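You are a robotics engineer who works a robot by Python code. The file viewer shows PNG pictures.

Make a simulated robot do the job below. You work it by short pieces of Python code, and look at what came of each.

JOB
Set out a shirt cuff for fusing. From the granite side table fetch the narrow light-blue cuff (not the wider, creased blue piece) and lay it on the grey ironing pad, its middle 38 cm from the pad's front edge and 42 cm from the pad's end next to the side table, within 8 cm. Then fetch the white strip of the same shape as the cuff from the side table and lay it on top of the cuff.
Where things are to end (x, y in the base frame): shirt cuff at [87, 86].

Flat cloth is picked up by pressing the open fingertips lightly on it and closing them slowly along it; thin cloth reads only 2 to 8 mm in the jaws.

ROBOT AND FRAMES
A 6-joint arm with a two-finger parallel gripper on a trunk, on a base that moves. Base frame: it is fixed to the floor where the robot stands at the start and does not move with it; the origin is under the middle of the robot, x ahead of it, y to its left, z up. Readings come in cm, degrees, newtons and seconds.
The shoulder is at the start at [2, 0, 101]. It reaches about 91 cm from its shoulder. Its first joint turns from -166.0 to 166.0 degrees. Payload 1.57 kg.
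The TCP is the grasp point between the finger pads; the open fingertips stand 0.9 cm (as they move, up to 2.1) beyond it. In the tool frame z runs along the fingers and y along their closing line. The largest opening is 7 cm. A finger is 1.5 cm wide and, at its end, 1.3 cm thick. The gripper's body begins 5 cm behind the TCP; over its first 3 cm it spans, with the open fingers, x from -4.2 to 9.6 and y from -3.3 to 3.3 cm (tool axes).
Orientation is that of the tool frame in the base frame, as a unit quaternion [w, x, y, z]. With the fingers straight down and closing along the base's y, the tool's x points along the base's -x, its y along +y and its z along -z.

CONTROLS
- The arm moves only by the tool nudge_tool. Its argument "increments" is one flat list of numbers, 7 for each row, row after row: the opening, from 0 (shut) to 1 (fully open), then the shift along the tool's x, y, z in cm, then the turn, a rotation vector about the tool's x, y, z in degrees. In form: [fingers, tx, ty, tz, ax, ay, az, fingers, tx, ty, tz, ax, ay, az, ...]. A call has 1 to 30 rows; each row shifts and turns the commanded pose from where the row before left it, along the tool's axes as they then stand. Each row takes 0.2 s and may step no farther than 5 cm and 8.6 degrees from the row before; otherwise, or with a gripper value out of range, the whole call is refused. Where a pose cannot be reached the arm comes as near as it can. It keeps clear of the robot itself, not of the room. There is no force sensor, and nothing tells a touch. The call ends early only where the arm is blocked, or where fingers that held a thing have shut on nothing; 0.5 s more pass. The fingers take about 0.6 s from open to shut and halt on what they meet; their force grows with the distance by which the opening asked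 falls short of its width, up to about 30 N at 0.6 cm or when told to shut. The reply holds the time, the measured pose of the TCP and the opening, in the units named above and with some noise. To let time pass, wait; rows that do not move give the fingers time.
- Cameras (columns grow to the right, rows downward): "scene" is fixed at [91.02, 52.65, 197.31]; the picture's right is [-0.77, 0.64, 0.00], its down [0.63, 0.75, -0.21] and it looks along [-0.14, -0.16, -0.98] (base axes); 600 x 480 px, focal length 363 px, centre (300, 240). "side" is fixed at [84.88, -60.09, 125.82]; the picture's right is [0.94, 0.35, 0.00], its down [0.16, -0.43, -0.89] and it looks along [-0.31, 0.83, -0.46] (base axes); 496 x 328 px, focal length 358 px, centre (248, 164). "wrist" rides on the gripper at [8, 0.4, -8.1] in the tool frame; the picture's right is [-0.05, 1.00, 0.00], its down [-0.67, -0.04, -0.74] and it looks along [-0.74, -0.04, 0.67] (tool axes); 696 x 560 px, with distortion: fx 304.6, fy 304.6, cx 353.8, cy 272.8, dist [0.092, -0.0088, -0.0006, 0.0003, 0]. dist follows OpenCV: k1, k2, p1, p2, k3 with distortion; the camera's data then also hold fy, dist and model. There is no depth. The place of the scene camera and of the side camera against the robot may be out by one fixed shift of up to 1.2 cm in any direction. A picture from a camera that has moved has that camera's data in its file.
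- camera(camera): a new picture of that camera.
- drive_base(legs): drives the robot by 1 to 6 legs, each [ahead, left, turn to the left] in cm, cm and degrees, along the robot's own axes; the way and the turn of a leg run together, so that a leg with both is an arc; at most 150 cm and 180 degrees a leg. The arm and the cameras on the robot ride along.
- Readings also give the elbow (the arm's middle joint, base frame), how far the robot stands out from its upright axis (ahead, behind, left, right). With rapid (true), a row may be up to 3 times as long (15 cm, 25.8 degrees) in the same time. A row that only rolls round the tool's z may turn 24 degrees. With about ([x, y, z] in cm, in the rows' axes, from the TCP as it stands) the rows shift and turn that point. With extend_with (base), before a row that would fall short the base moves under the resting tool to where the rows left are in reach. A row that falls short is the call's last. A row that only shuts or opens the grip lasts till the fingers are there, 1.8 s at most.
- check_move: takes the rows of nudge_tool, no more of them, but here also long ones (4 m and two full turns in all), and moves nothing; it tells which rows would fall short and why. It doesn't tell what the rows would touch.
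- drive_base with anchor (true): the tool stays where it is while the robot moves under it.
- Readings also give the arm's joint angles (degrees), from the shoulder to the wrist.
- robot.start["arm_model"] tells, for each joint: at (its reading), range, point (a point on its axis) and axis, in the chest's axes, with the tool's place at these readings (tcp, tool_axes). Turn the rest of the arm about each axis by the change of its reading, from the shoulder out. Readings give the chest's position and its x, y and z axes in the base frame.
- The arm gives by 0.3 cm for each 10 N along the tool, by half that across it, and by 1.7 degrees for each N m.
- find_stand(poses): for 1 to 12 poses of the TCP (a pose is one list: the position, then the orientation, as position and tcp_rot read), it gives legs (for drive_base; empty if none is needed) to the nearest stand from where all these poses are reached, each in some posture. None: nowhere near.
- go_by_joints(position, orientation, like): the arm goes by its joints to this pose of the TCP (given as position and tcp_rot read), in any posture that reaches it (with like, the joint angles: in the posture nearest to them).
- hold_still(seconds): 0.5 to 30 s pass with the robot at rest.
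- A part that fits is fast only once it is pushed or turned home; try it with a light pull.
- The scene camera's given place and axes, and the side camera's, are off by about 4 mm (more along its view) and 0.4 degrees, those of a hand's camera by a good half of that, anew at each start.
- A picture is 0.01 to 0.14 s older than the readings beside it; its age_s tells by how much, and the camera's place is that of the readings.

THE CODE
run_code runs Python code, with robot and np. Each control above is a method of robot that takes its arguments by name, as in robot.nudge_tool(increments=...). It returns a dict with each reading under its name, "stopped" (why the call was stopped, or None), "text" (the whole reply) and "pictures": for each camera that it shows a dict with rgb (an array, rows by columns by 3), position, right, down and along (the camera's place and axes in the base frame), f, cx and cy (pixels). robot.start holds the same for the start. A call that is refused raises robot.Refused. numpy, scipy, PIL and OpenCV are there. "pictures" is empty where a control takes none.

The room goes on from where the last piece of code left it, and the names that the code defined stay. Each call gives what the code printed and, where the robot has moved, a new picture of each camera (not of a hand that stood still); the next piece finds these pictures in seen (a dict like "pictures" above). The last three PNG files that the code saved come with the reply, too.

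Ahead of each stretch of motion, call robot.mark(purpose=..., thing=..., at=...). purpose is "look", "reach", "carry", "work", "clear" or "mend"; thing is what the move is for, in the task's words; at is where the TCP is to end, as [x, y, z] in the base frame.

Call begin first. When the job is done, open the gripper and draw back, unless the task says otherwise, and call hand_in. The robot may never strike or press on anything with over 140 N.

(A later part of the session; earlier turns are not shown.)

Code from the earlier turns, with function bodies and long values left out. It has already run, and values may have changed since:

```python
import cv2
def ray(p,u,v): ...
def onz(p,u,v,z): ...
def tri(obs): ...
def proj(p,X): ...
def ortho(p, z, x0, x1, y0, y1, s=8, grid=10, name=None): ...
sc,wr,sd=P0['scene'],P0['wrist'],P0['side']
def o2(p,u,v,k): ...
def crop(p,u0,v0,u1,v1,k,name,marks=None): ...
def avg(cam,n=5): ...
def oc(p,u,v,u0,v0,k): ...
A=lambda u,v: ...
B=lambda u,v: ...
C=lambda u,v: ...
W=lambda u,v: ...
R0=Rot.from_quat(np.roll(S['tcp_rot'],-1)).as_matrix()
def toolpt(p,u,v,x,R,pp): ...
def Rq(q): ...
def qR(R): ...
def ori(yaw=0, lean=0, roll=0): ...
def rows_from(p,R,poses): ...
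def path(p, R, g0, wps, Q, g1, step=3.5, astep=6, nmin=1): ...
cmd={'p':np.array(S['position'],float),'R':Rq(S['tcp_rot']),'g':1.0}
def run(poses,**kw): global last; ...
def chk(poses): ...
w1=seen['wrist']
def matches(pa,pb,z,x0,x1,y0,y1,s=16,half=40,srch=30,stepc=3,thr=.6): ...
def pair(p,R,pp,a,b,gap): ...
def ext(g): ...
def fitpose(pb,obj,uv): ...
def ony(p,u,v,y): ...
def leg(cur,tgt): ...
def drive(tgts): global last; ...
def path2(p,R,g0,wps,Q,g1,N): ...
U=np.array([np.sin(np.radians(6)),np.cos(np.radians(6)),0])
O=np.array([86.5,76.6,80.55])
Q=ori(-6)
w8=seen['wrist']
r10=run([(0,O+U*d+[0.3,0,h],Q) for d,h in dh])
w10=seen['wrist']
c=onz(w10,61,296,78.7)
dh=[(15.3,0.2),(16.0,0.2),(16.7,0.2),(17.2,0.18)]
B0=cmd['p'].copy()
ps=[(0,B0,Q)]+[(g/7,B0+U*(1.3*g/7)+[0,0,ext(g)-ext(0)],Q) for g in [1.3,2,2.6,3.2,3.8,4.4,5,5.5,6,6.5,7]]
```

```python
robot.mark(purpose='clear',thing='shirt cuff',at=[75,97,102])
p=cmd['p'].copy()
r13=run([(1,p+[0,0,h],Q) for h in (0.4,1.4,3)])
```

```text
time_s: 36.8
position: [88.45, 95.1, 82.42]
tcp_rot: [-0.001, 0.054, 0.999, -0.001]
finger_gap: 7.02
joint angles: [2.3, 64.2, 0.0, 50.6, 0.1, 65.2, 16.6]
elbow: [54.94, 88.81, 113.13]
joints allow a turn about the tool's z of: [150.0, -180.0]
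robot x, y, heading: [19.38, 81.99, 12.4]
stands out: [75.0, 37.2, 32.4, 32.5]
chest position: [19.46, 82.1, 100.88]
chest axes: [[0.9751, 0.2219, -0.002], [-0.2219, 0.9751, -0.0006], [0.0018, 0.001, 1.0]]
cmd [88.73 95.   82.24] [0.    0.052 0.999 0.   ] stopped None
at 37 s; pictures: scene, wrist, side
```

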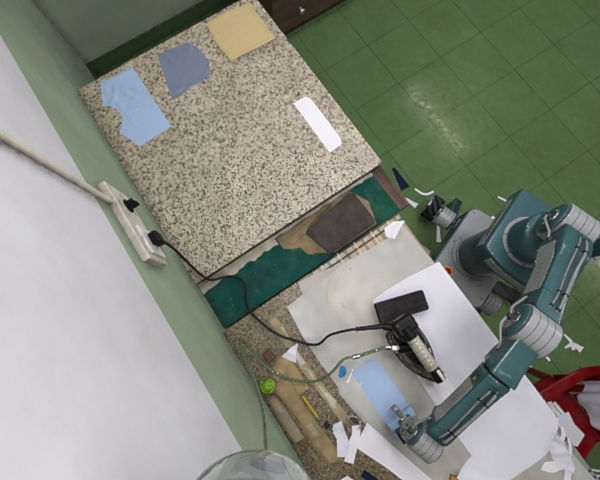

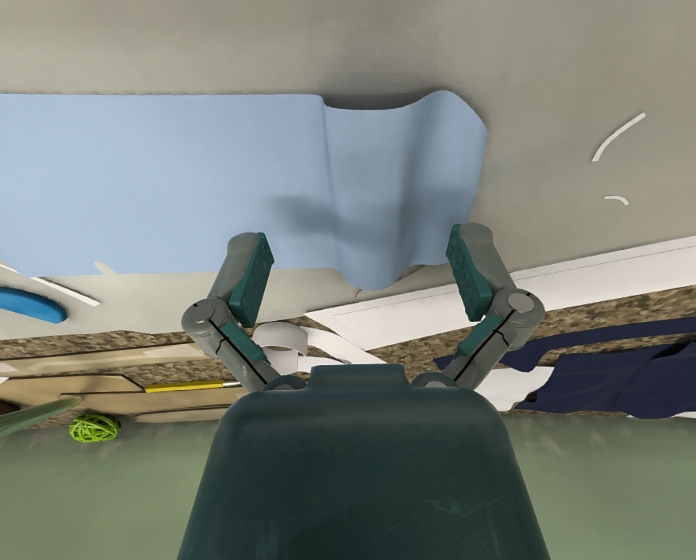

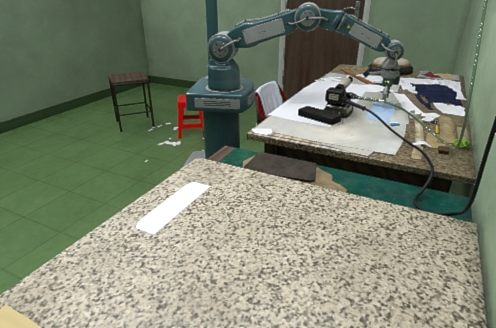

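```python
w13=seen['wrist'];pp=np.array(r13['position']);N_=np.array([U[1],-U[0],0])
print(w13['position'])
for k,(u,v) in {'free far corner':(27,276),'tail near':(487,130),'tail mid':(474,200),'foot in near':(320,96),'foot in far':(333,268),'foot out near':(445,90),'foot out far':(420,265),'near':(100,94),'far':(200,271)}.items():
    X=onz(w13,u,v,78.7);print(k,X.round(2),round((X-pp)@U,2),round((X-pp)@N_,2))
print('orig len',(onz(w1,467,118,75.68)-onz(w1,17,247,75.68))@U)
```

```text
[80.53 96.28 90.6 ]
free far corner [91.04 76.56 78.7 ] -18.17 4.51
tail near [ 86.48 100.41  78.7 ] 5.08 -2.51
tail mid [ 89.59 100.39  78.7 ] 5.38 0.58
foot in near [84.32 94.5  78.7 ] -1.03 -4.05
foot in far [93.01 93.09 78.7 ] -1.52 4.75
foot out near [84.85 98.77 78.7 ] 3.28 -3.96
foot out far [93.56 98.01 78.7 ] 3.43 4.77
near [83.33 87.16 78.7 ] -8.43 -4.27
far [92.07 85.61 78.7 ] -9.06 4.59
orig len 25.60219425125548
at 37 s; pictures: none, as the robot has not moved
```

```python
B1=cmd['p']+U*1.0+N_*0.3;B1[2]=80.36
robot.mark(purpose='mend',thing='shirt cuff',at=[float(B1[0]),float(B1[1]),79.4])
zz=lambda g:np.array([0,0,ext(g)-ext(0)])
ps=[(5.4/7,B1-U*0.5+[0,0,1.8],Q),(4.4/7,B1+[0,0,1.5],Q),(4.4/7,B1+[0,0,0.9],Q),(4.4/7,B1+[0,0,0.2],Q),(4.4/7,B1+zz(4.4),Q),(4.4/7,B1+zz(4.4),Q)]
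ps+=[(g/7,B1+zz(g),Q) for g in (4.8,5.2,5.6,6.0,6.4,6.8)]
r14=run(ps)
```

```text
time_s: 39.3
position: [88.78, 96.06, 79.45]
tcp_rot: [-0.002, 0.053, 0.999, -0.002]
finger_gap: 6.83
joint angles: [1.5, 68.3, 0.0, 47.3, 0.0, 64.6, 17.4]
elbow: [55.31, 89.36, 110.91]
joints allow a turn about the tool's z of: [150.0, -190.0]
robot x, y, heading: [19.38, 81.98, 12.4]
stands out: [75.6, 37.2, 32.4, 32.5]
chest position: [19.44, 82.1, 100.88]
chest axes: [[0.9751, 0.2219, -0.0017], [-0.2219, 0.9751, -0.0006], [0.0016, 0.001, 1.0]]
cmd [89.14 95.96 79.26] [0.    0.052 0.999 0.   ] stopped None
at 39 s; pictures: scene, wrist, side
```

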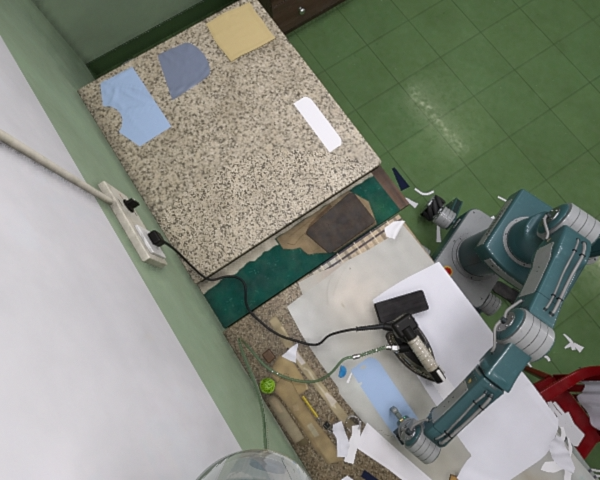

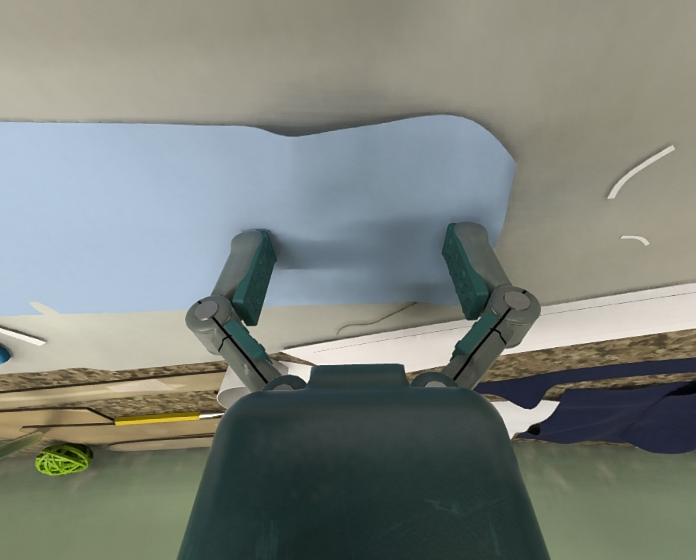

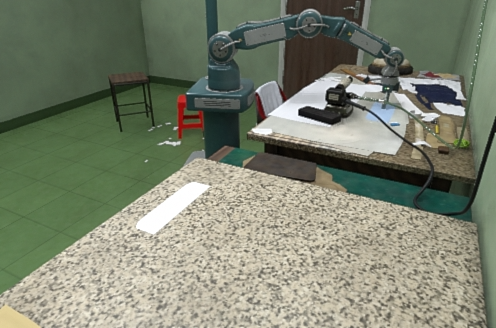

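```python
robot.mark(purpose='clear',thing='shirt cuff',at=[82,89,99])
p=cmd['p'].copy()
ps=path2(p,cmd['R'],6.8/7,[p+[0,0,10],p+[0,0,19],[82,89,99]],Q,6.8/7,11)
r15=run(ps)
w15=robot.camera(camera='wrist')['pictures']['wrist'];ortho(w15,78.7,75,105,65,115,22,5,'a.png');
```

```text
time_s: 42.0
position: [81.68, 88.91, 99.12]
tcp_rot: [-0.002, 0.053, 0.999, -0.002]
finger_gap: 6.78
joint angles: [6.6, 39.2, 0.0, 70.1, 0.0, 70.9, 12.2]
elbow: [46.63, 85.22, 126.64]
joints allow a turn about the tool's z of: [160.0, -180.0]
robot x, y, heading: [19.37, 81.98, 12.4]
stands out: [67.1, 37.2, 32.4, 32.5]
chest position: [19.43, 82.07, 100.88]
chest axes: [[0.9751, 0.2219, -0.0017], [-0.2219, 0.9751, -0.0004], [0.0015, 0.0008, 1.0]]
cmd [82. 89. 99.] [0.    0.052 0.999 0.   ] stopped None
at 42 s; pictures: scene, wrist, side, a.png
```

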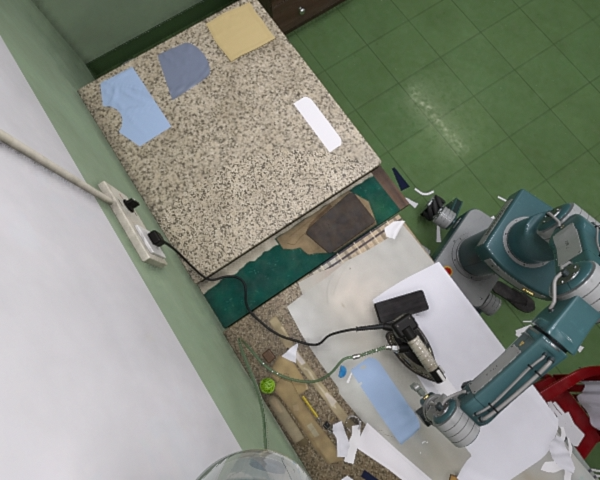

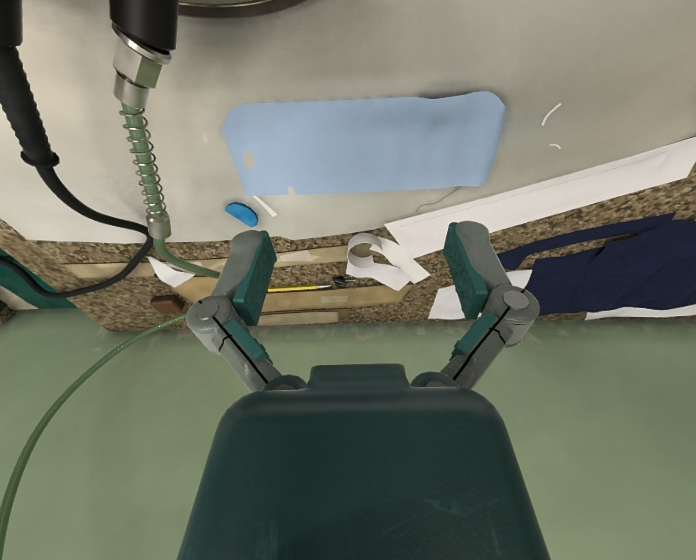

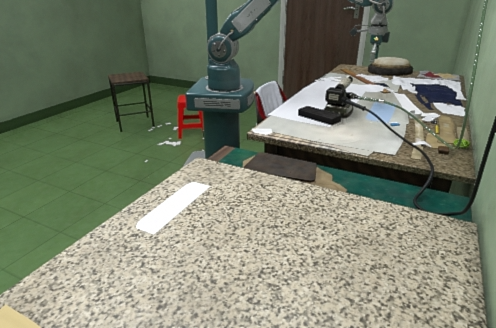

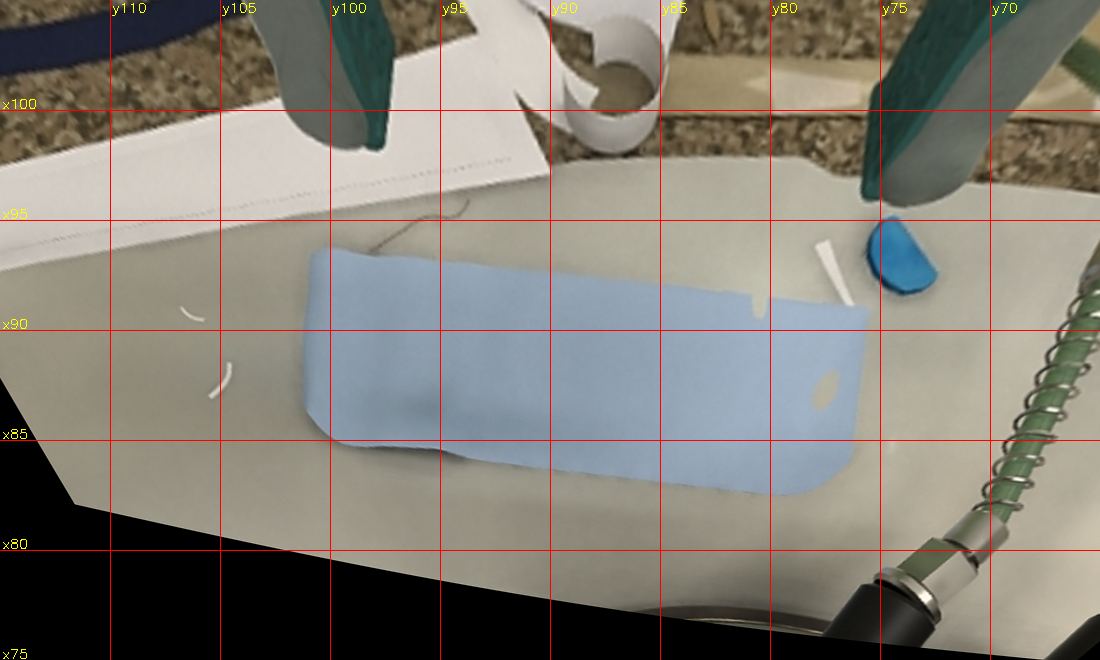

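```python
P15=dict(seen)
print([onz(*W(u,v),75.68).round(2)[:2] for u,v in [(602,471),(139,447),(596,398),(64,355),(520,365),(115,334)]])
robot.mark(purpose='reach',thing='white strip',at=[43,11.8,77])
drive([[-0.3,80,4],[0,57,0]])
```

```text
[array([46.58, 15.49]), array([44.11, -7.7 ]), array([41.82, 16.08]), array([38.98, -6.97]), array([39.87, 12.85]), array([38.01, -4.09])]
[[-19.8   0.8  -8.4]
 [ -0.5 -23.   -4. ]]
time_s: 45.4
position: [62.84, 50.38, 99.21]
tcp_rot: [-0.002, 0.161, 0.987, 0.0]
finger_gap: 6.78
joint angles: [6.6, 39.2, 0.0, 70.0, -0.1, 70.9, 12.2]
elbow: [27.68, 54.37, 126.68]
robot x, y, heading: [0.29, 57.39, 0.3]
stands out: [67.1, 34.8, 31.9, 32.8]
chest position: [0.41, 57.25, 100.84]
chest axes: [[1.0, 0.0035, -0.0017], [-0.0035, 1.0, -0.0002], [0.0017, 0.0002, 1.0]] None
cmd [63.   51.13 99.  ] [0.    0.157 0.988 0.   ]
at 45 s; pictures: scene, wrist, side
```

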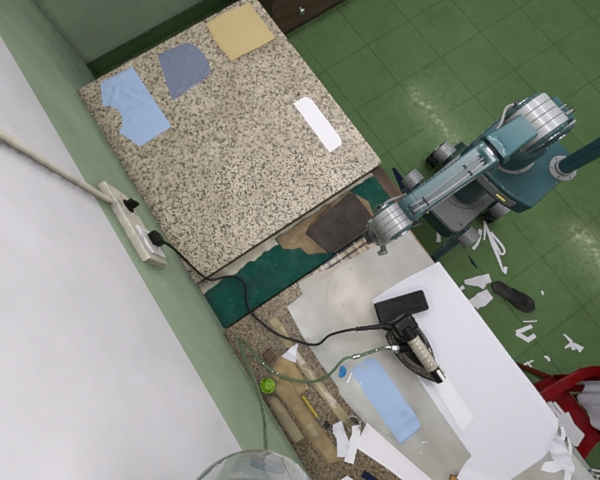

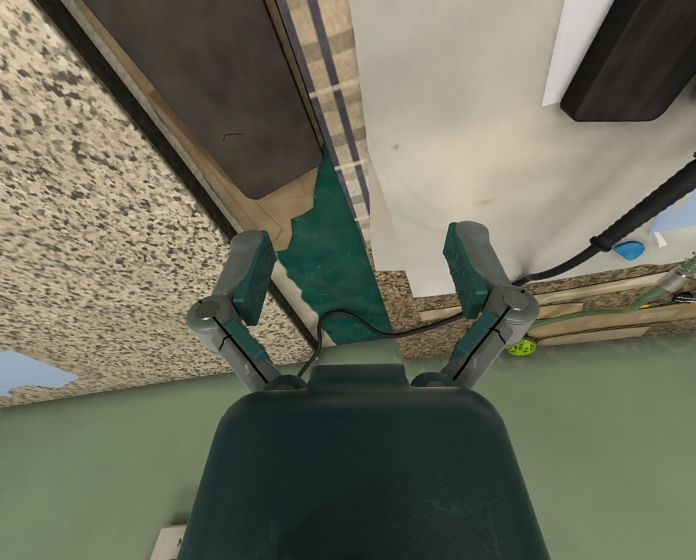

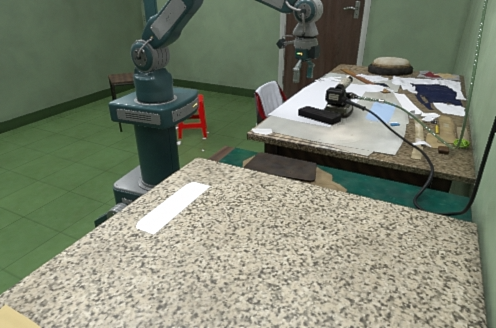

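```python
cmd['p']=np.array([63.1,50.4,99.05]);cmd['R']=ori(-18.5)
ps=path2(cmd['p'],cmd['R'],6.8/7,[[55,27,99],[44,13,93],[43.15,11.7,82]],Q,5/7,16)
t=robot.check_move(increments=rows_from(cmd['p'],cmd['R'],ps))['text'];print(t, max(np.linalg.norm(ps[i+1][1]-ps[i][1]) for i in range(15)))
if t.startswith('every row'): r16=run(ps)
```

```text
every row is in reach 4.678843359550793
time_s: 49.1
position: [42.58, 11.68, 82.05]
tcp_rot: [-0.002, 0.053, 0.999, 0.001]
finger_gap: 5.21
joint angles: [48.6, 50.9, 0.0, 78.0, -0.2, 51.2, -42.1]
elbow: [22.43, 34.67, 120.93]
joints allow a turn about the tool's z of: [210.0, -130.0]
robot x, y, heading: [0.14, 57.02, 0.1]
stands out: [48.2, 34.9, 31.9, 51.6]
chest position: [0.39, 57.0, 100.93]
chest axes: [[1.0, 0.0036, -0.0012], [-0.0036, 1.0, 0.0013], [0.0012, -0.0013, 1.0]]
cmd [43.15 11.7  82.  ] [0.    0.052 0.999 0.   ] stopped None
at 49 s; pictures: scene, wrist, side
```

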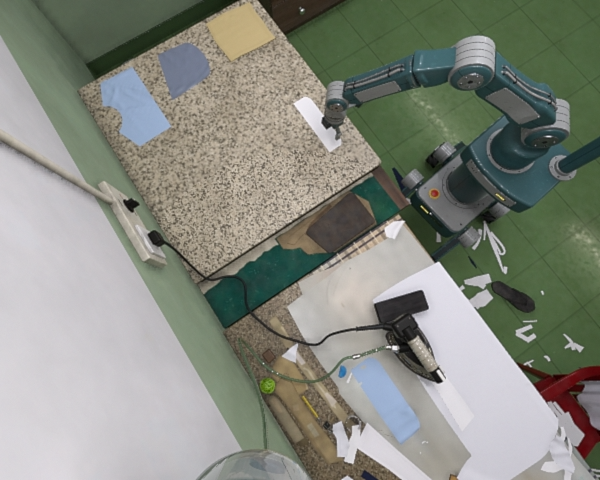

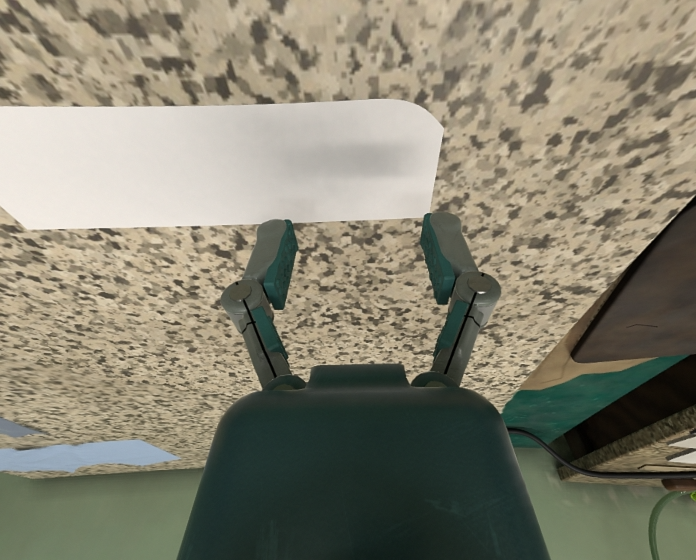

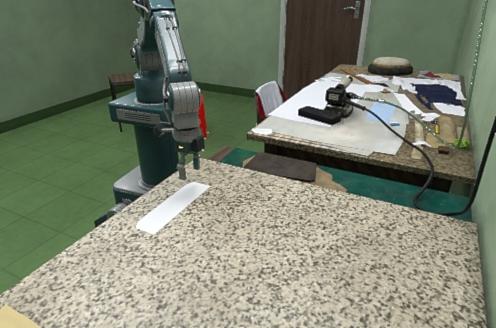

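```python
w16=seen['wrist'];print(w16['position'])
M=matches(wr,w16,75.57,35,66,-12,28,half=24,thr=.85,stepc=2)
good=[m for m in M if np.linalg.norm(m[1]-m[0])<.8]
q16,e,rr=fitpose(w16,np.array([m[1] for m in good]),proj(w16,np.array([m[0] for m in good])))
print(len(M),len(good),q16['position'],e,rr)
Rc0=np.array([wr['right'],wr['down'],wr['along']]).T;Rtc=R0.T@Rc0
def tcp_of(w):
    Rt=np.array([w['right'],w['down'],w['along']]).T@Rtc.T
    return np.array(w['position'])-Rt@np.array([8.13,0.27,-8.15]),Rt
pp,Rt=tcp_of(q16);print(pp,Rt.round(3))
for k,(u,v) in {'far left':(430,216),'left near':(443,128),'far right':(24,228),'near a':(385,99),'near b':(100,107),'far mid':(350,220)}.items():
    X=onz(q16,u,v,75.68);print(k,X.round(2),round((X-pp)@U,2),round((X-pp)@N_,2))
```

```text
[34.76 12.92 90.25]
87 86 [34.76191531 12.96957381 90.34094579] 0.06538682272753249 [-0.03  0.05  0.19]
[42.78941104 11.83514802 82.16458644] [[-0.994  0.107 -0.003]
 [ 0.107  0.994  0.   ]
 [ 0.003 -0.    -1.   ]]
far left [46.57 15.63 75.68] 4.17 3.36
left near [41.59 16.05 75.68] 4.06 -1.63
far right [44.   -7.78 75.68] -19.38 3.25
near a [39.94 13.5  75.68] 1.36 -3.01
near b [38.61  1.32 75.68] -10.89 -3.06
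far mid [46.09 10.91 75.68] -0.57 3.38
at 49 s; pictures: none, as the robot has not moved
```

```python
G=cmd['p']+N_*0.2;G[2]=76.73
ps=[(5/7,G+[0,0,h],Q) for h in (3.7,2.1,1.0,0.4,0,0)]
ps+=[(g/7,G+[0,0,0.03+ext(g)-ext(5.2)],Q) for g in [4.5,4,3.5,3,2.5,2,1.5,0,0]]
r17=run(ps)
```

```text
time_s: 52.7
position: [42.9, 11.63, 77.7]
tcp_rot: [-0.002, 0.053, 0.999, 0.001]
finger_gap: 0.85
joint angles: [48.4, 55.7, 0.0, 76.7, -0.2, 47.6, -42.0]
elbow: [23.4, 33.21, 118.43]
joints allow a turn about the tool's z of: [210.0, -130.0]
robot x, y, heading: [0.14, 57.02, 0.1]
stands out: [48.5, 34.9, 31.9, 51.8]
chest position: [0.38, 57.03, 100.93]
chest axes: [[1.0, 0.0037, -0.0011], [-0.0037, 1.0, 0.0009], [0.0011, -0.0009, 1.0]]
cmd [43.35 11.68 77.32] [0.    0.052 0.999 0.   ] stopped None
at 53 s; pictures: scene, wrist, side
```

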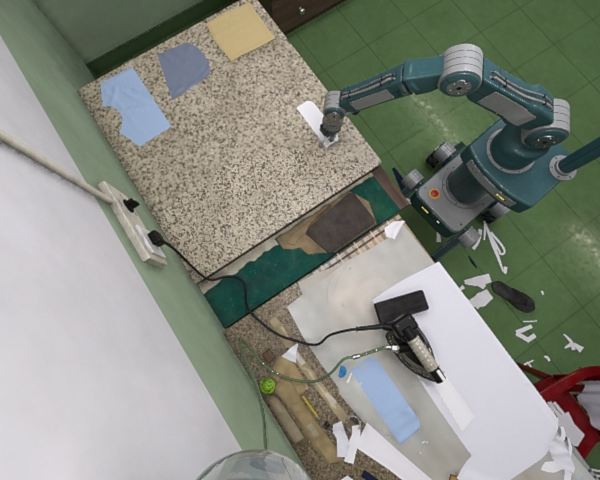

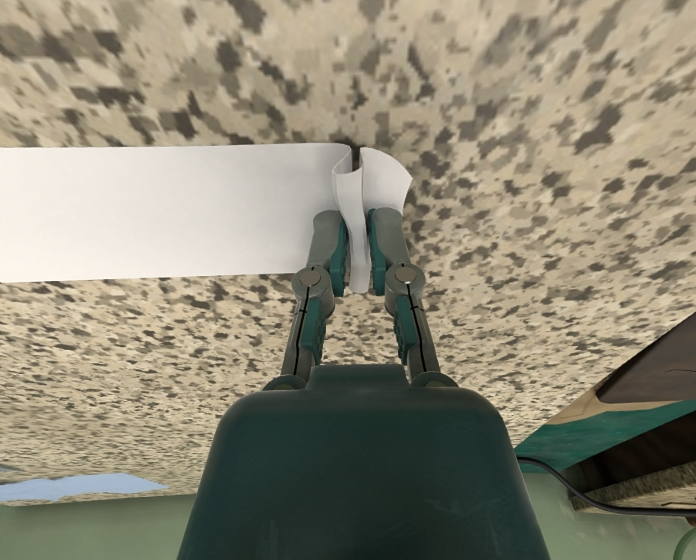

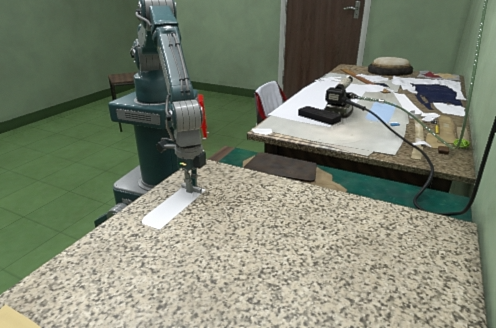

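```python
w17=robot.camera(camera='wrist')['pictures']['wrist'];print(w17['position']);crop(w17,280,120,440,320,6,'a.png')
```

```text
[35.06 12.8  85.92]
at 53 s; pictures: a.png
```

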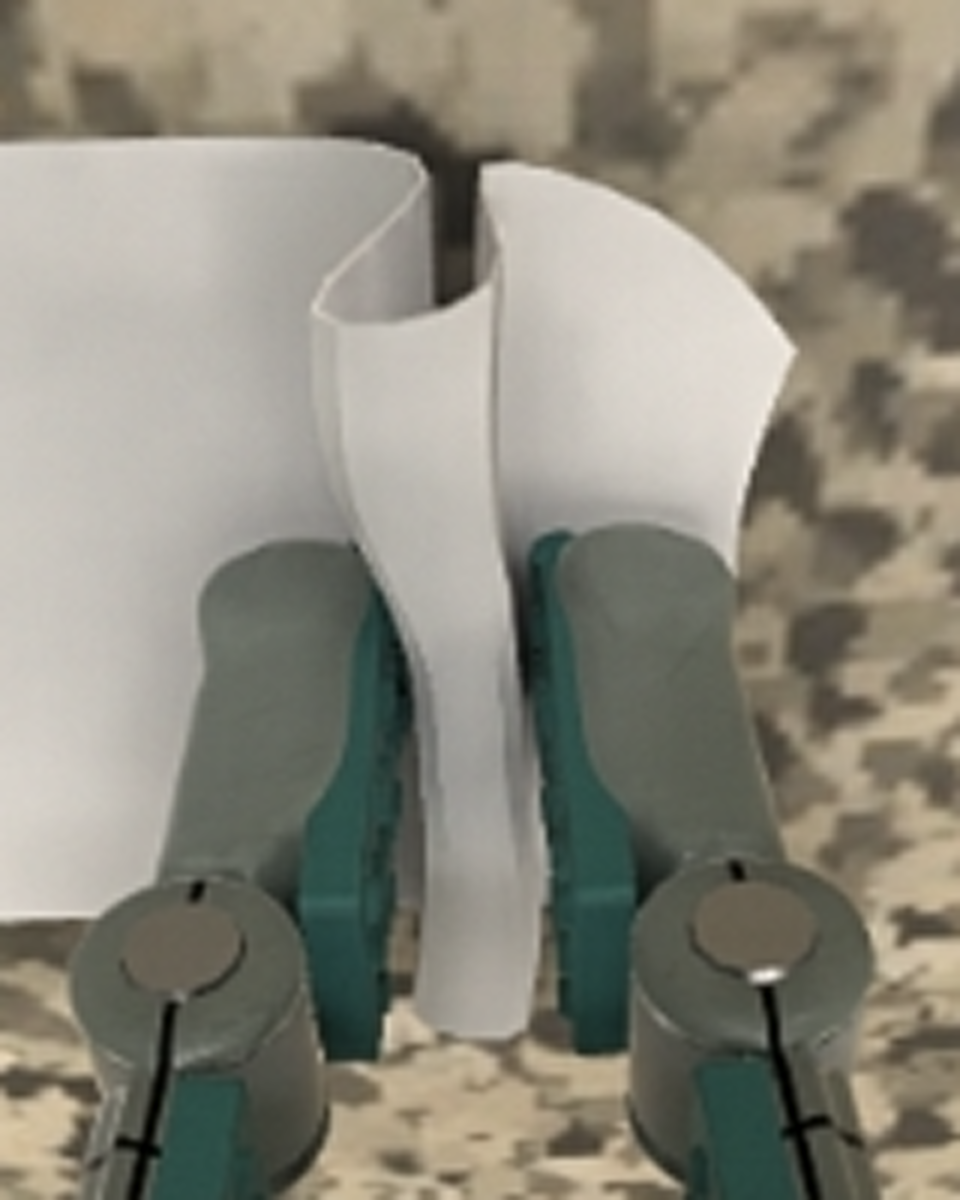

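```python
robot.mark(purpose='carry',thing='white strip',at=[88.6,93.8,81])
p=cmd['p'].copy()
r18=run([(0,p+[0,0,h],Q) for h in (0.3,0.9,2.2,4,6)])
```

```text
time_s: 54.2
position: [42.89, 11.43, 83.42]
tcp_rot: [-0.003, 0.053, 0.999, 0.002]
finger_gap: 0.85
joint angles: [48.5, 50.2, 0.0, 76.9, -0.2, 53.1, -42.1]
elbow: [22.3, 34.54, 121.2]
joints allow a turn about the tool's z of: [210.0, -130.0]
robot x, y, heading: [0.14, 57.02, 0.1]
stands out: [48.5, 34.9, 31.9, 51.8]
chest position: [0.39, 57.01, 100.93]
chest axes: [[1.0, 0.0036, -0.0012], [-0.0036, 1.0, 0.0012], [0.0012, -0.0012, 1.0]]
cmd [43.35 11.68 83.32] [0.    0.052 0.999 0.   ] stopped None
at 54 s; pictures: scene, wrist, side
```

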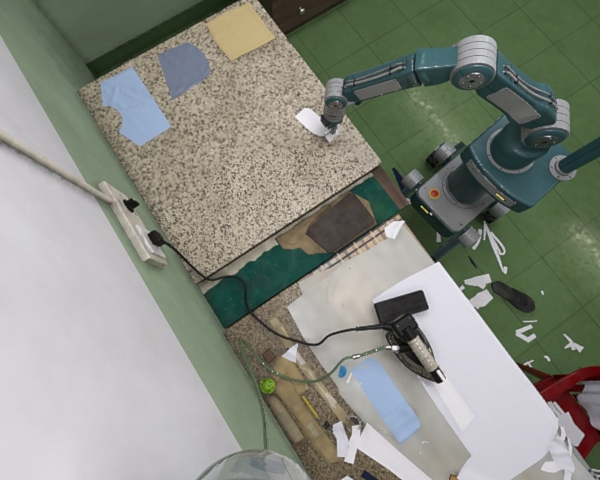

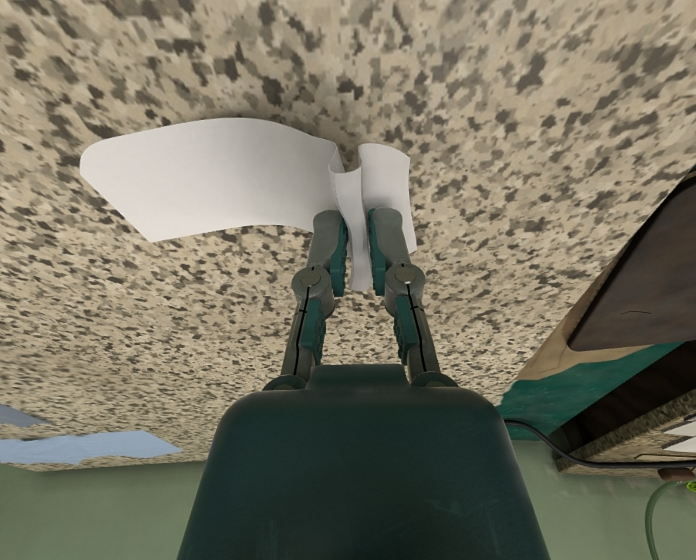

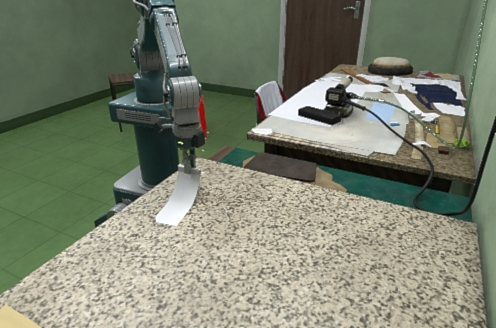

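```python
P18=dict(seen)
p=cmd['p'].copy()
ps=path2(p,cmd['R'],0,[p+[0,0,22],[50,24,115],[59,48,115]],ori(-18),0,20)
t=robot.check_move(increments=rows_from(cmd['p'],cmd['R'],ps))['text'];print(t, max(np.linalg.norm(ps[i+1][1]-ps[i][1]) for i in range(19)))
if t.startswith('every row'): r19=run(ps)
```

```text
every row is in reach 4.339206382807647
time_s: 59.0
position: [58.94, 48.13, 115.06]
tcp_rot: [-0.003, 0.156, 0.988, 0.001]
finger_gap: 0.85
joint angles: [9.6, 30.1, 0.0, 59.8, 0.2, 90.4, 8.6]
elbow: [23.48, 53.66, 130.4]
joints allow a turn about the tool's z of: [160.0, -180.0]
robot x, y, heading: [0.14, 57.02, 0.1]
stands out: [63.1, 34.8, 31.9, 32.8]
chest position: [0.32, 57.14, 100.93]
chest axes: [[1.0, 0.0037, -0.0015], [-0.0037, 1.0, -0.0004], [0.0015, 0.0004, 1.0]]
cmd [ 59.  48. 115.] [0.    0.156 0.988 0.   ] stopped None
at 59 s; pictures: scene, wrist, side
```

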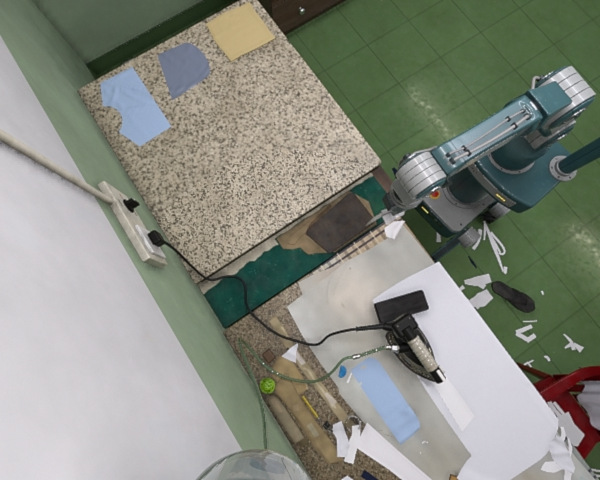

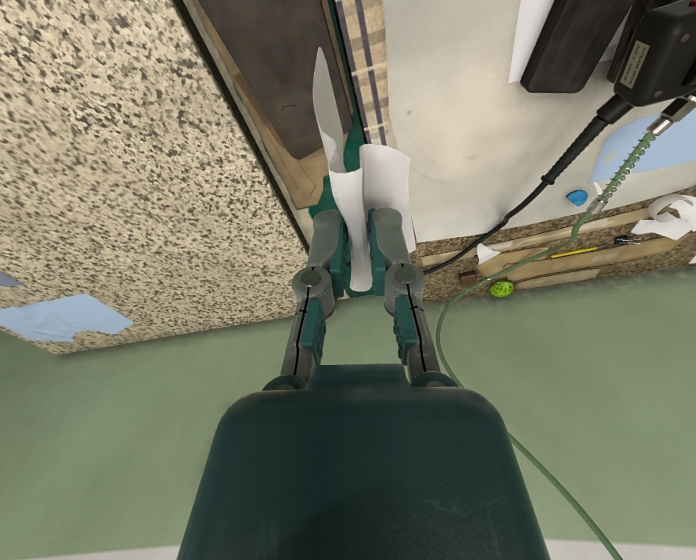

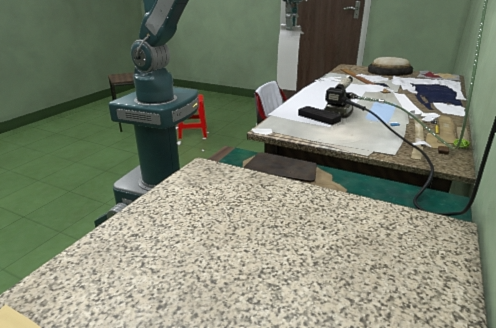

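```python
P19=dict(seen)
print('bottom',ony(seen['side'],287,68,46).round(1))
drive([[-0.2,80.5,4.3],[19.3,82,12.6]])
```

```text
bottom [ 57.5  46.  102.1]
[[ 0.6 23.5  4.2]
 [19.5 -1.4  8.3]]
time_s: 62.7
position: [78.38, 85.43, 115.09]
tcp_rot: [-0.002, 0.052, 0.999, -0.002]
finger_gap: 0.85
joint angles: [9.5, 30.1, 0.0, 59.8, -0.1, 90.3, 8.8]
elbow: [42.79, 83.74, 130.38]
robot x, y, heading: [19.49, 82.04, 12.4]
stands out: [63.1, 37.0, 32.0, 33.1]
chest position: [19.38, 82.08, 100.97]
chest axes: [[0.9768, 0.2141, -0.0015], [-0.2141, 0.9768, -0.0003], [0.0014, 0.0007, 1.0]] None
cmd [ 78.92  85.77 115.  ] [0.    0.05  0.999 0.   ]
at 63 s; pictures: scene, wrist, side
```

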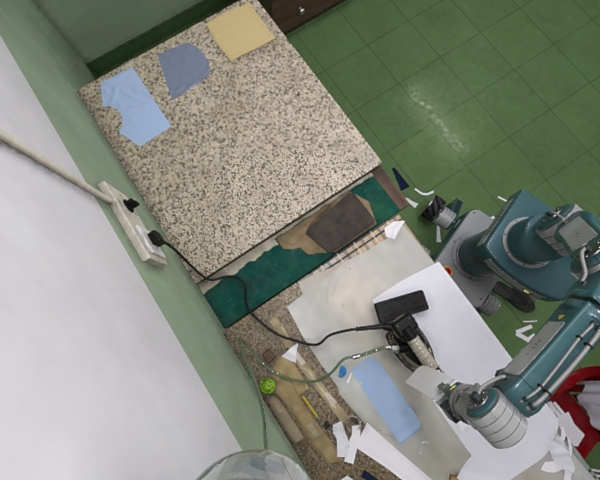

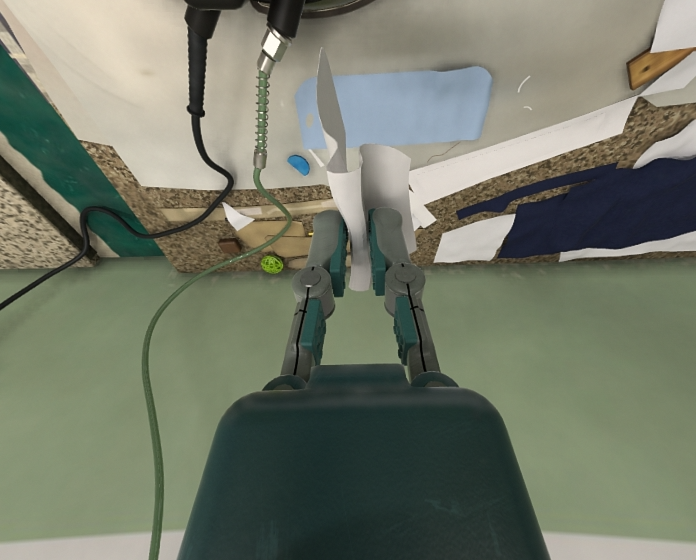

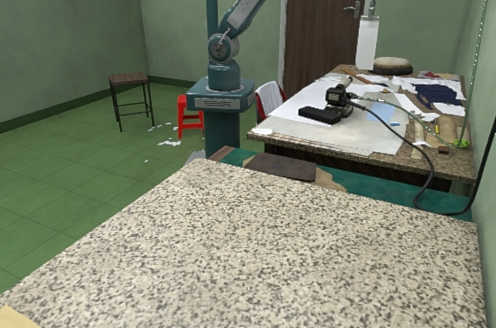

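```python
P20=dict(seen);w20=seen['wrist'];pp,Rt=tcp_of(w20);print(pp)
crop(w20,270,30,510,200,5,'a.png');crop(seen['side'],335,0,405,90,10,'b.png');crop(seen['scene'],390,345,480,425,10,'c.png')
for k,(u,v,z) in {'near':(322,47,98.5),'near end':(317,80,96.3),'far end':(318,113,96.3)}.items():
    X=onz(w20,u,v,z);print(k,X.round(2),round((X-pp)@U,2),round((X-pp)@N_,2))
def mask_rect(w,z,kind,box=(78,100,70,106),s=20):
    im=ortho(w,z,*box,s,0).astype(int)
    m=((im[...,2]-im[...,0]>18)&(im[...,0]>85)) if kind=='blue' else None
    n,lab,st,_=cv2.connectedComponentsWithStats(m.astype(np.uint8));i=1+np.argmax(st[1:,4])
    rr,cc=np.nonzero(lab==i);pts=np.stack([box[1]-rr/s,box[3]-cc/s],1).astype(np.float32)
    return cv2.minAreaRect(pts)
print(mask_rect(w15,78.7,'blue'))
print([onz(w20,u,v,78.7).round(2) for u,v in [(304,150),(480,138),(492,78),(295,96)]])
```

```text
[ 78.73809036  85.32736962 115.19711933]
near [75.88 83.45 98.5 ] -2.17 -2.65
near end [78.18 82.33 96.3 ] -3.04 -0.24
far end [80.42 81.82 96.3 ] -3.31 2.04
((88.03156280517578, 88.66996002197266), (25.364891052246094, 8.886446952819824), 83.48019409179688)
[array([91.37, 75.46, 78.7 ]), array([ 93.83, 100.97,  78.7 ]), array([ 86.52, 101.17,  78.7 ]), array([84.34, 76.33, 78.7 ])]
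at 63 s; pictures: a.png, b.png, c.png
```

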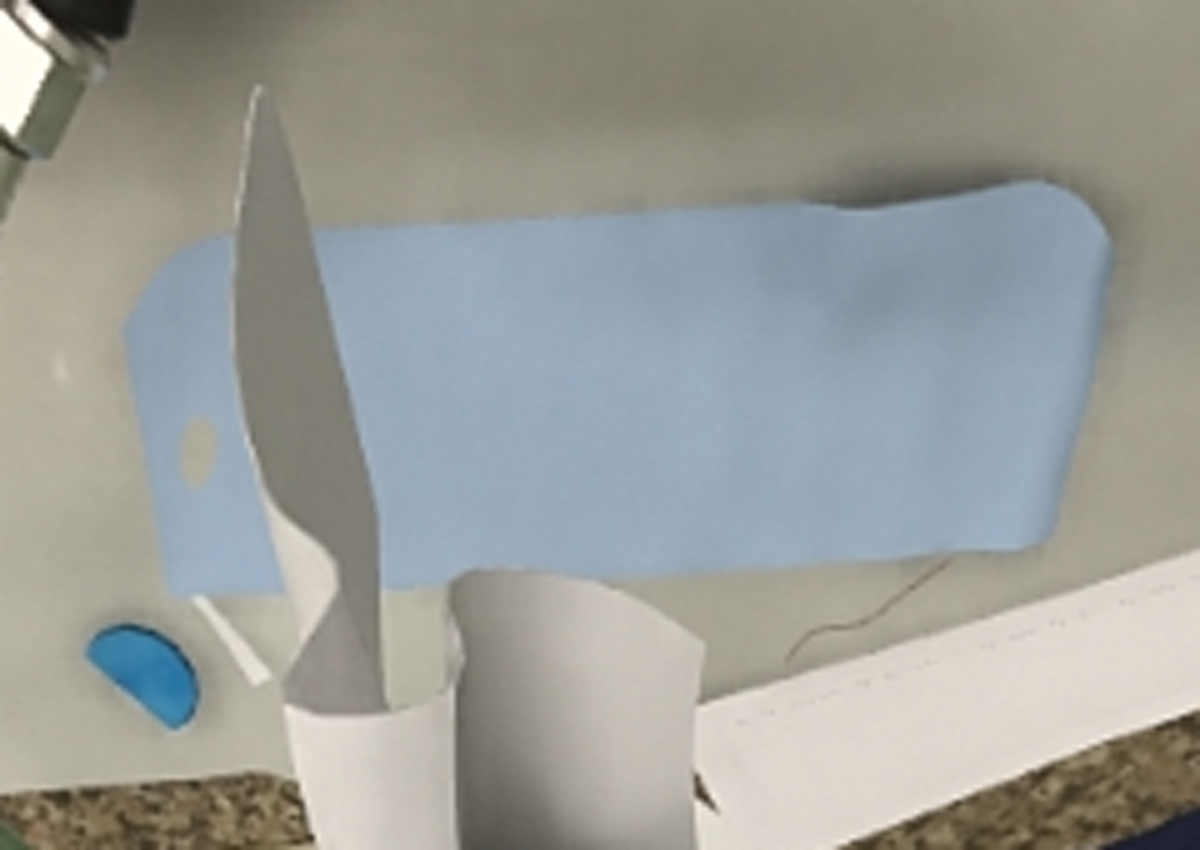

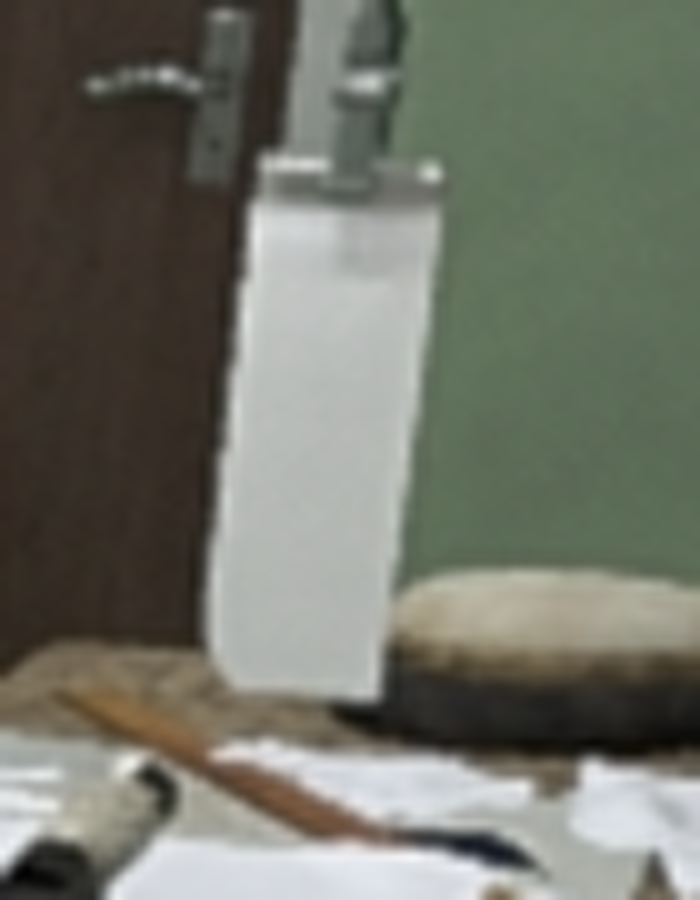

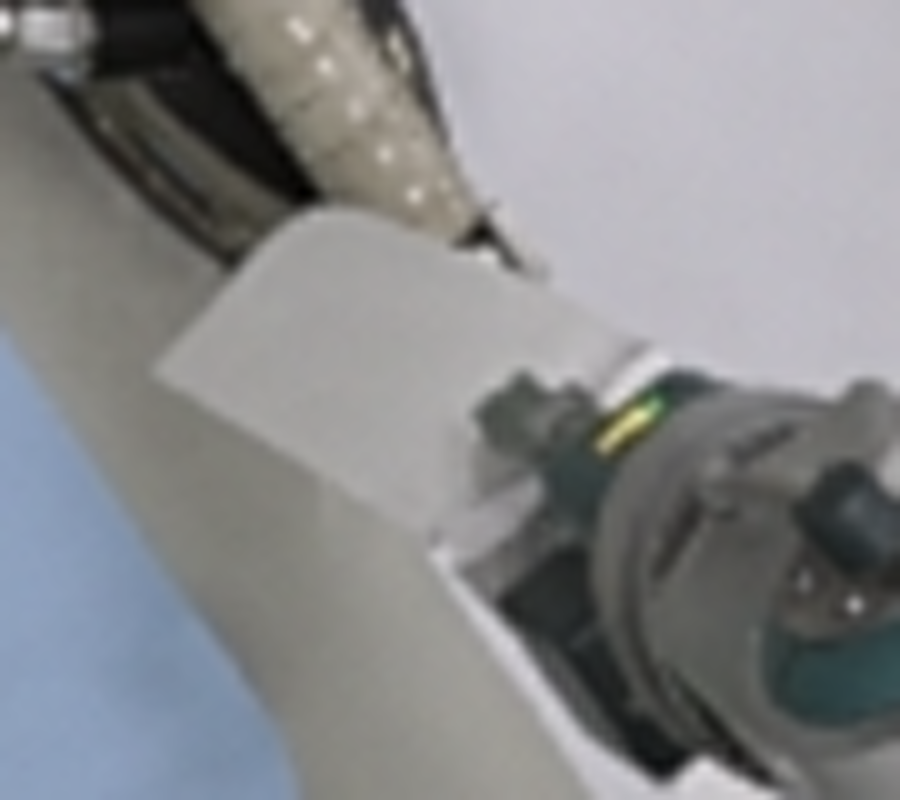

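```python
s_,d_=P20['scene'],P20['side']
Xc=tri([oc(s_,152,374,390,345,10),oc(d_,383,700,335,0,10)]);Xf=tri([oc(s_,500,392,390,345,10),oc(d_,350,190,335,0,10)]);Xn=tri([oc(s_,262,250,390,345,10),oc(d_,232,692,335,0,10)])
print(Xc,Xf,Xn)
bias=pp-1.5*U-[0,0,2.0]-Xf[0];print(bias)
for X in (Xc[0],Xn[0]):
    for b in (bias,np.array([1.9,1.5,-.55])):
        Y=X+b-pp;print(round(Y@U,2),round(Y@N_,2),round(Y[2],2),proj(w20,X+b).round())
```

```text
(array([80.62, 82.68, 95.92]), [0.35, 0.35]) (array([ 76.88,  82.6 , 113.55]), [0.28, 0.28]) (array([75.7 , 82.35, 95.81]), [0.17, 0.17])
[ 1.70129767  1.23558677 -0.35288067]
-1.03 3.71 -19.63 [[347. 129.]]
-0.75 3.88 -19.83 [[350. 130.]]
-1.87 -1.15 -19.74 [[331.  61.]]
-1.59 -0.98 -19.94 [[336.  63.]]
at 63 s; pictures: none, as the robot has not moved
```

```python
def rel(w,pts,z):
    pp,Rt=tcp_of(w)
    for k,(u,v) in pts.items():
        X=onz(w,u,v,z);Y=Rt.T@(X-pp);print(k,X.round(2),'s',round(Y[1],2),'n',round(-Y[0],2))
rel(P18['wrist'],{'far corner':(152,242),'end near':(80,170),'far edge':(195,231),'near edge':(110,137),'near edge2':(150,128)},75.7)
rel(w17,{'far0':(0,281),'far1':(280,273),'near0':(0,148),'near1':(300,143)},75.7)
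ortho(P18['wrist'],75.7,35,55,-10,20,30,5,'a.png');crop(P18['side'],140,140,220,240,10,'b.png')
```

```text
far corner [47.19 -2.95 75.7 ] s -14.15 n 5.67
end near [41.92 -3.22 75.7 ] s -14.99 n 0.47
far edge [46.7   0.34 75.7 ] s -10.93 n 4.84
near edge [40.51 -0.37 75.7 ] s -12.31 n -1.24
near edge2 [40.34  1.82 75.7 ] s -10.14 n -1.65
far0 [44.24 -5.66 75.7 ] s -17.1 n 2.97
far1 [45.72  7.35 75.7 ] s -4.01 n 3.06
near0 [38.55  0.65 75.7 ] s -11.42 n -3.36
near1 [39.55 10.24 75.7 ] s -1.79 n -3.37
at 63 s; pictures: a.png, b.png
```

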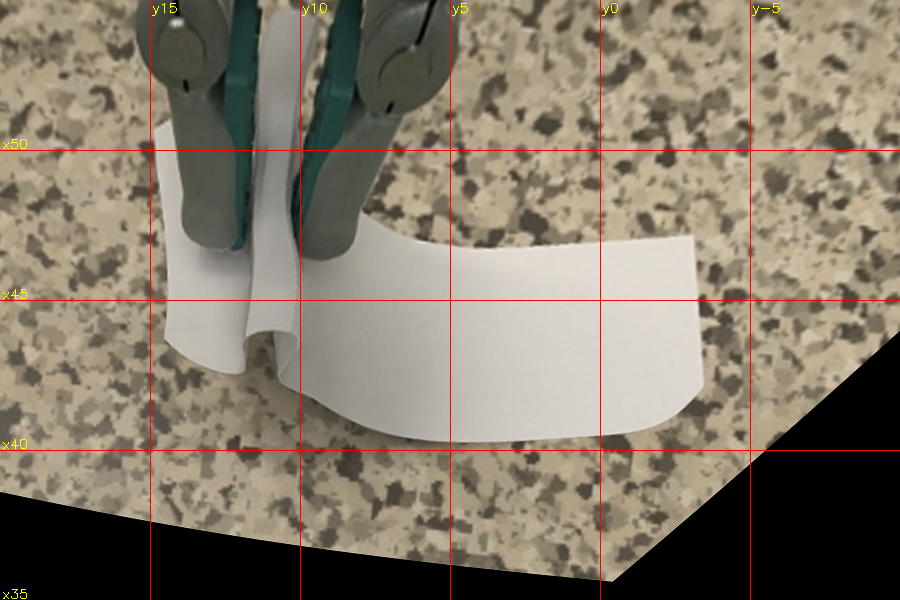

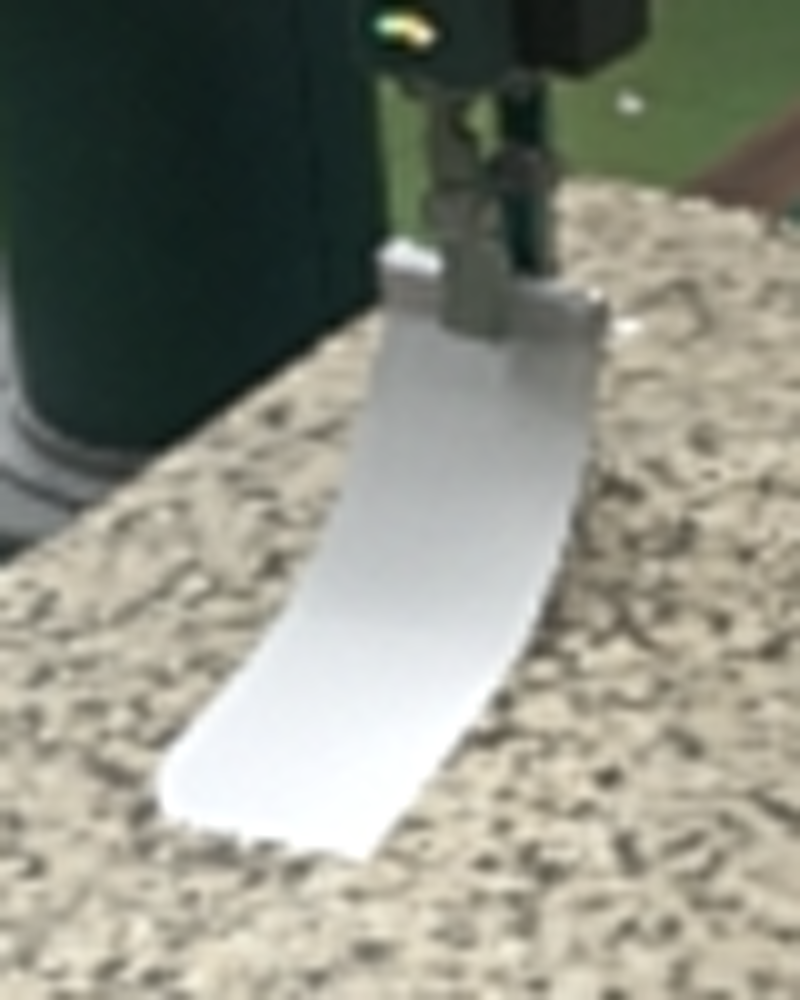

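```python
a=np.radians(6.5);U2=np.array([np.sin(a),np.cos(a),0]);N2=np.array([U2[1],-U2[0],0])
CC=np.array([88.05,88.65,0]);E0=CC-11.75*U2
cmd['p']=np.array([78.55,85.38,115.1]);cmd['R']=ori(-6)
O2=E0+[0.1,0,80.85]
ps=path2(cmd['p'],cmd['R'],0,[[84.5,84,111],[87,80,105],O2+1.5*U2-0.35*N2+[0,0,18.4]],ori(-15.5),0,13)
t=robot.check_move(increments=rows_from(cmd['p'],cmd['R'],ps))['text'];print(t)
if t.startswith('every row'): r21=run(ps)
```

```text
every row is in reach
time_s: 67.0
position: [86.54, 78.41, 99.16]
tcp_rot: [0.001, 0.134, 0.991, -0.004]
finger_gap: 0.85
joint angles: [15.8, 47.9, 0.0, 54.5, -0.4, 77.5, 12.0]
elbow: [50.83, 80.66, 122.37]
joints allow a turn about the tool's z of: [160.0, -180.0]
robot x, y, heading: [19.52, 82.03, 12.3]
stands out: [69.7, 37.0, 31.9, 33.1]
chest position: [19.38, 82.01, 100.89]
chest axes: [[0.9769, 0.2138, -0.0018], [-0.2138, 0.9769, 0.0], [0.0017, 0.0004, 1.0]]
cmd [86.64 78.51 99.25] [0.    0.135 0.991 0.   ] stopped None
at 67 s; pictures: scene, wrist, side
```

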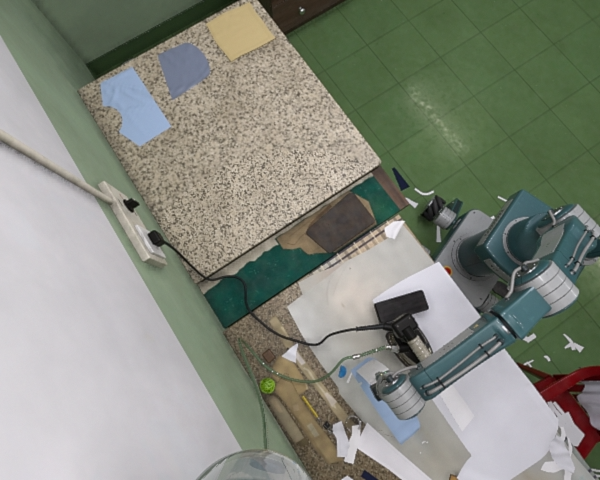

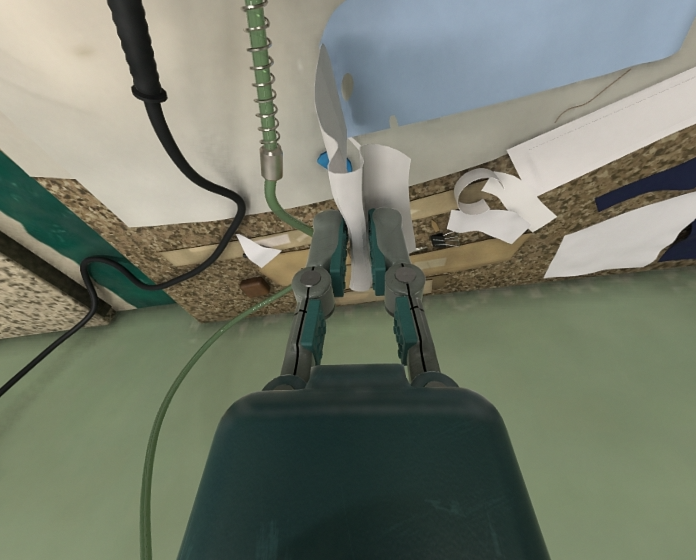

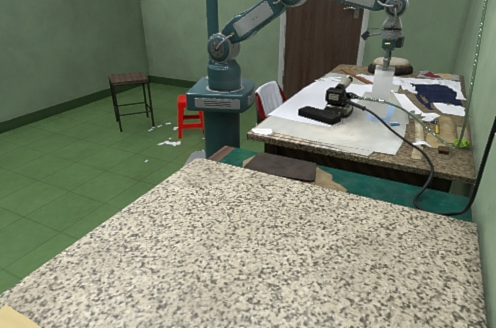

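```python
P21=dict(seen)
crop(seen['wrist'],290,0,450,180,6,'a.png');crop(avg('side',3),350,45,420,135,10,'b.png');crop(avg('scene',3),335,340,415,420,11,'c.png')
```

```text
at 67 s; pictures: a.png, b.png, c.png
```

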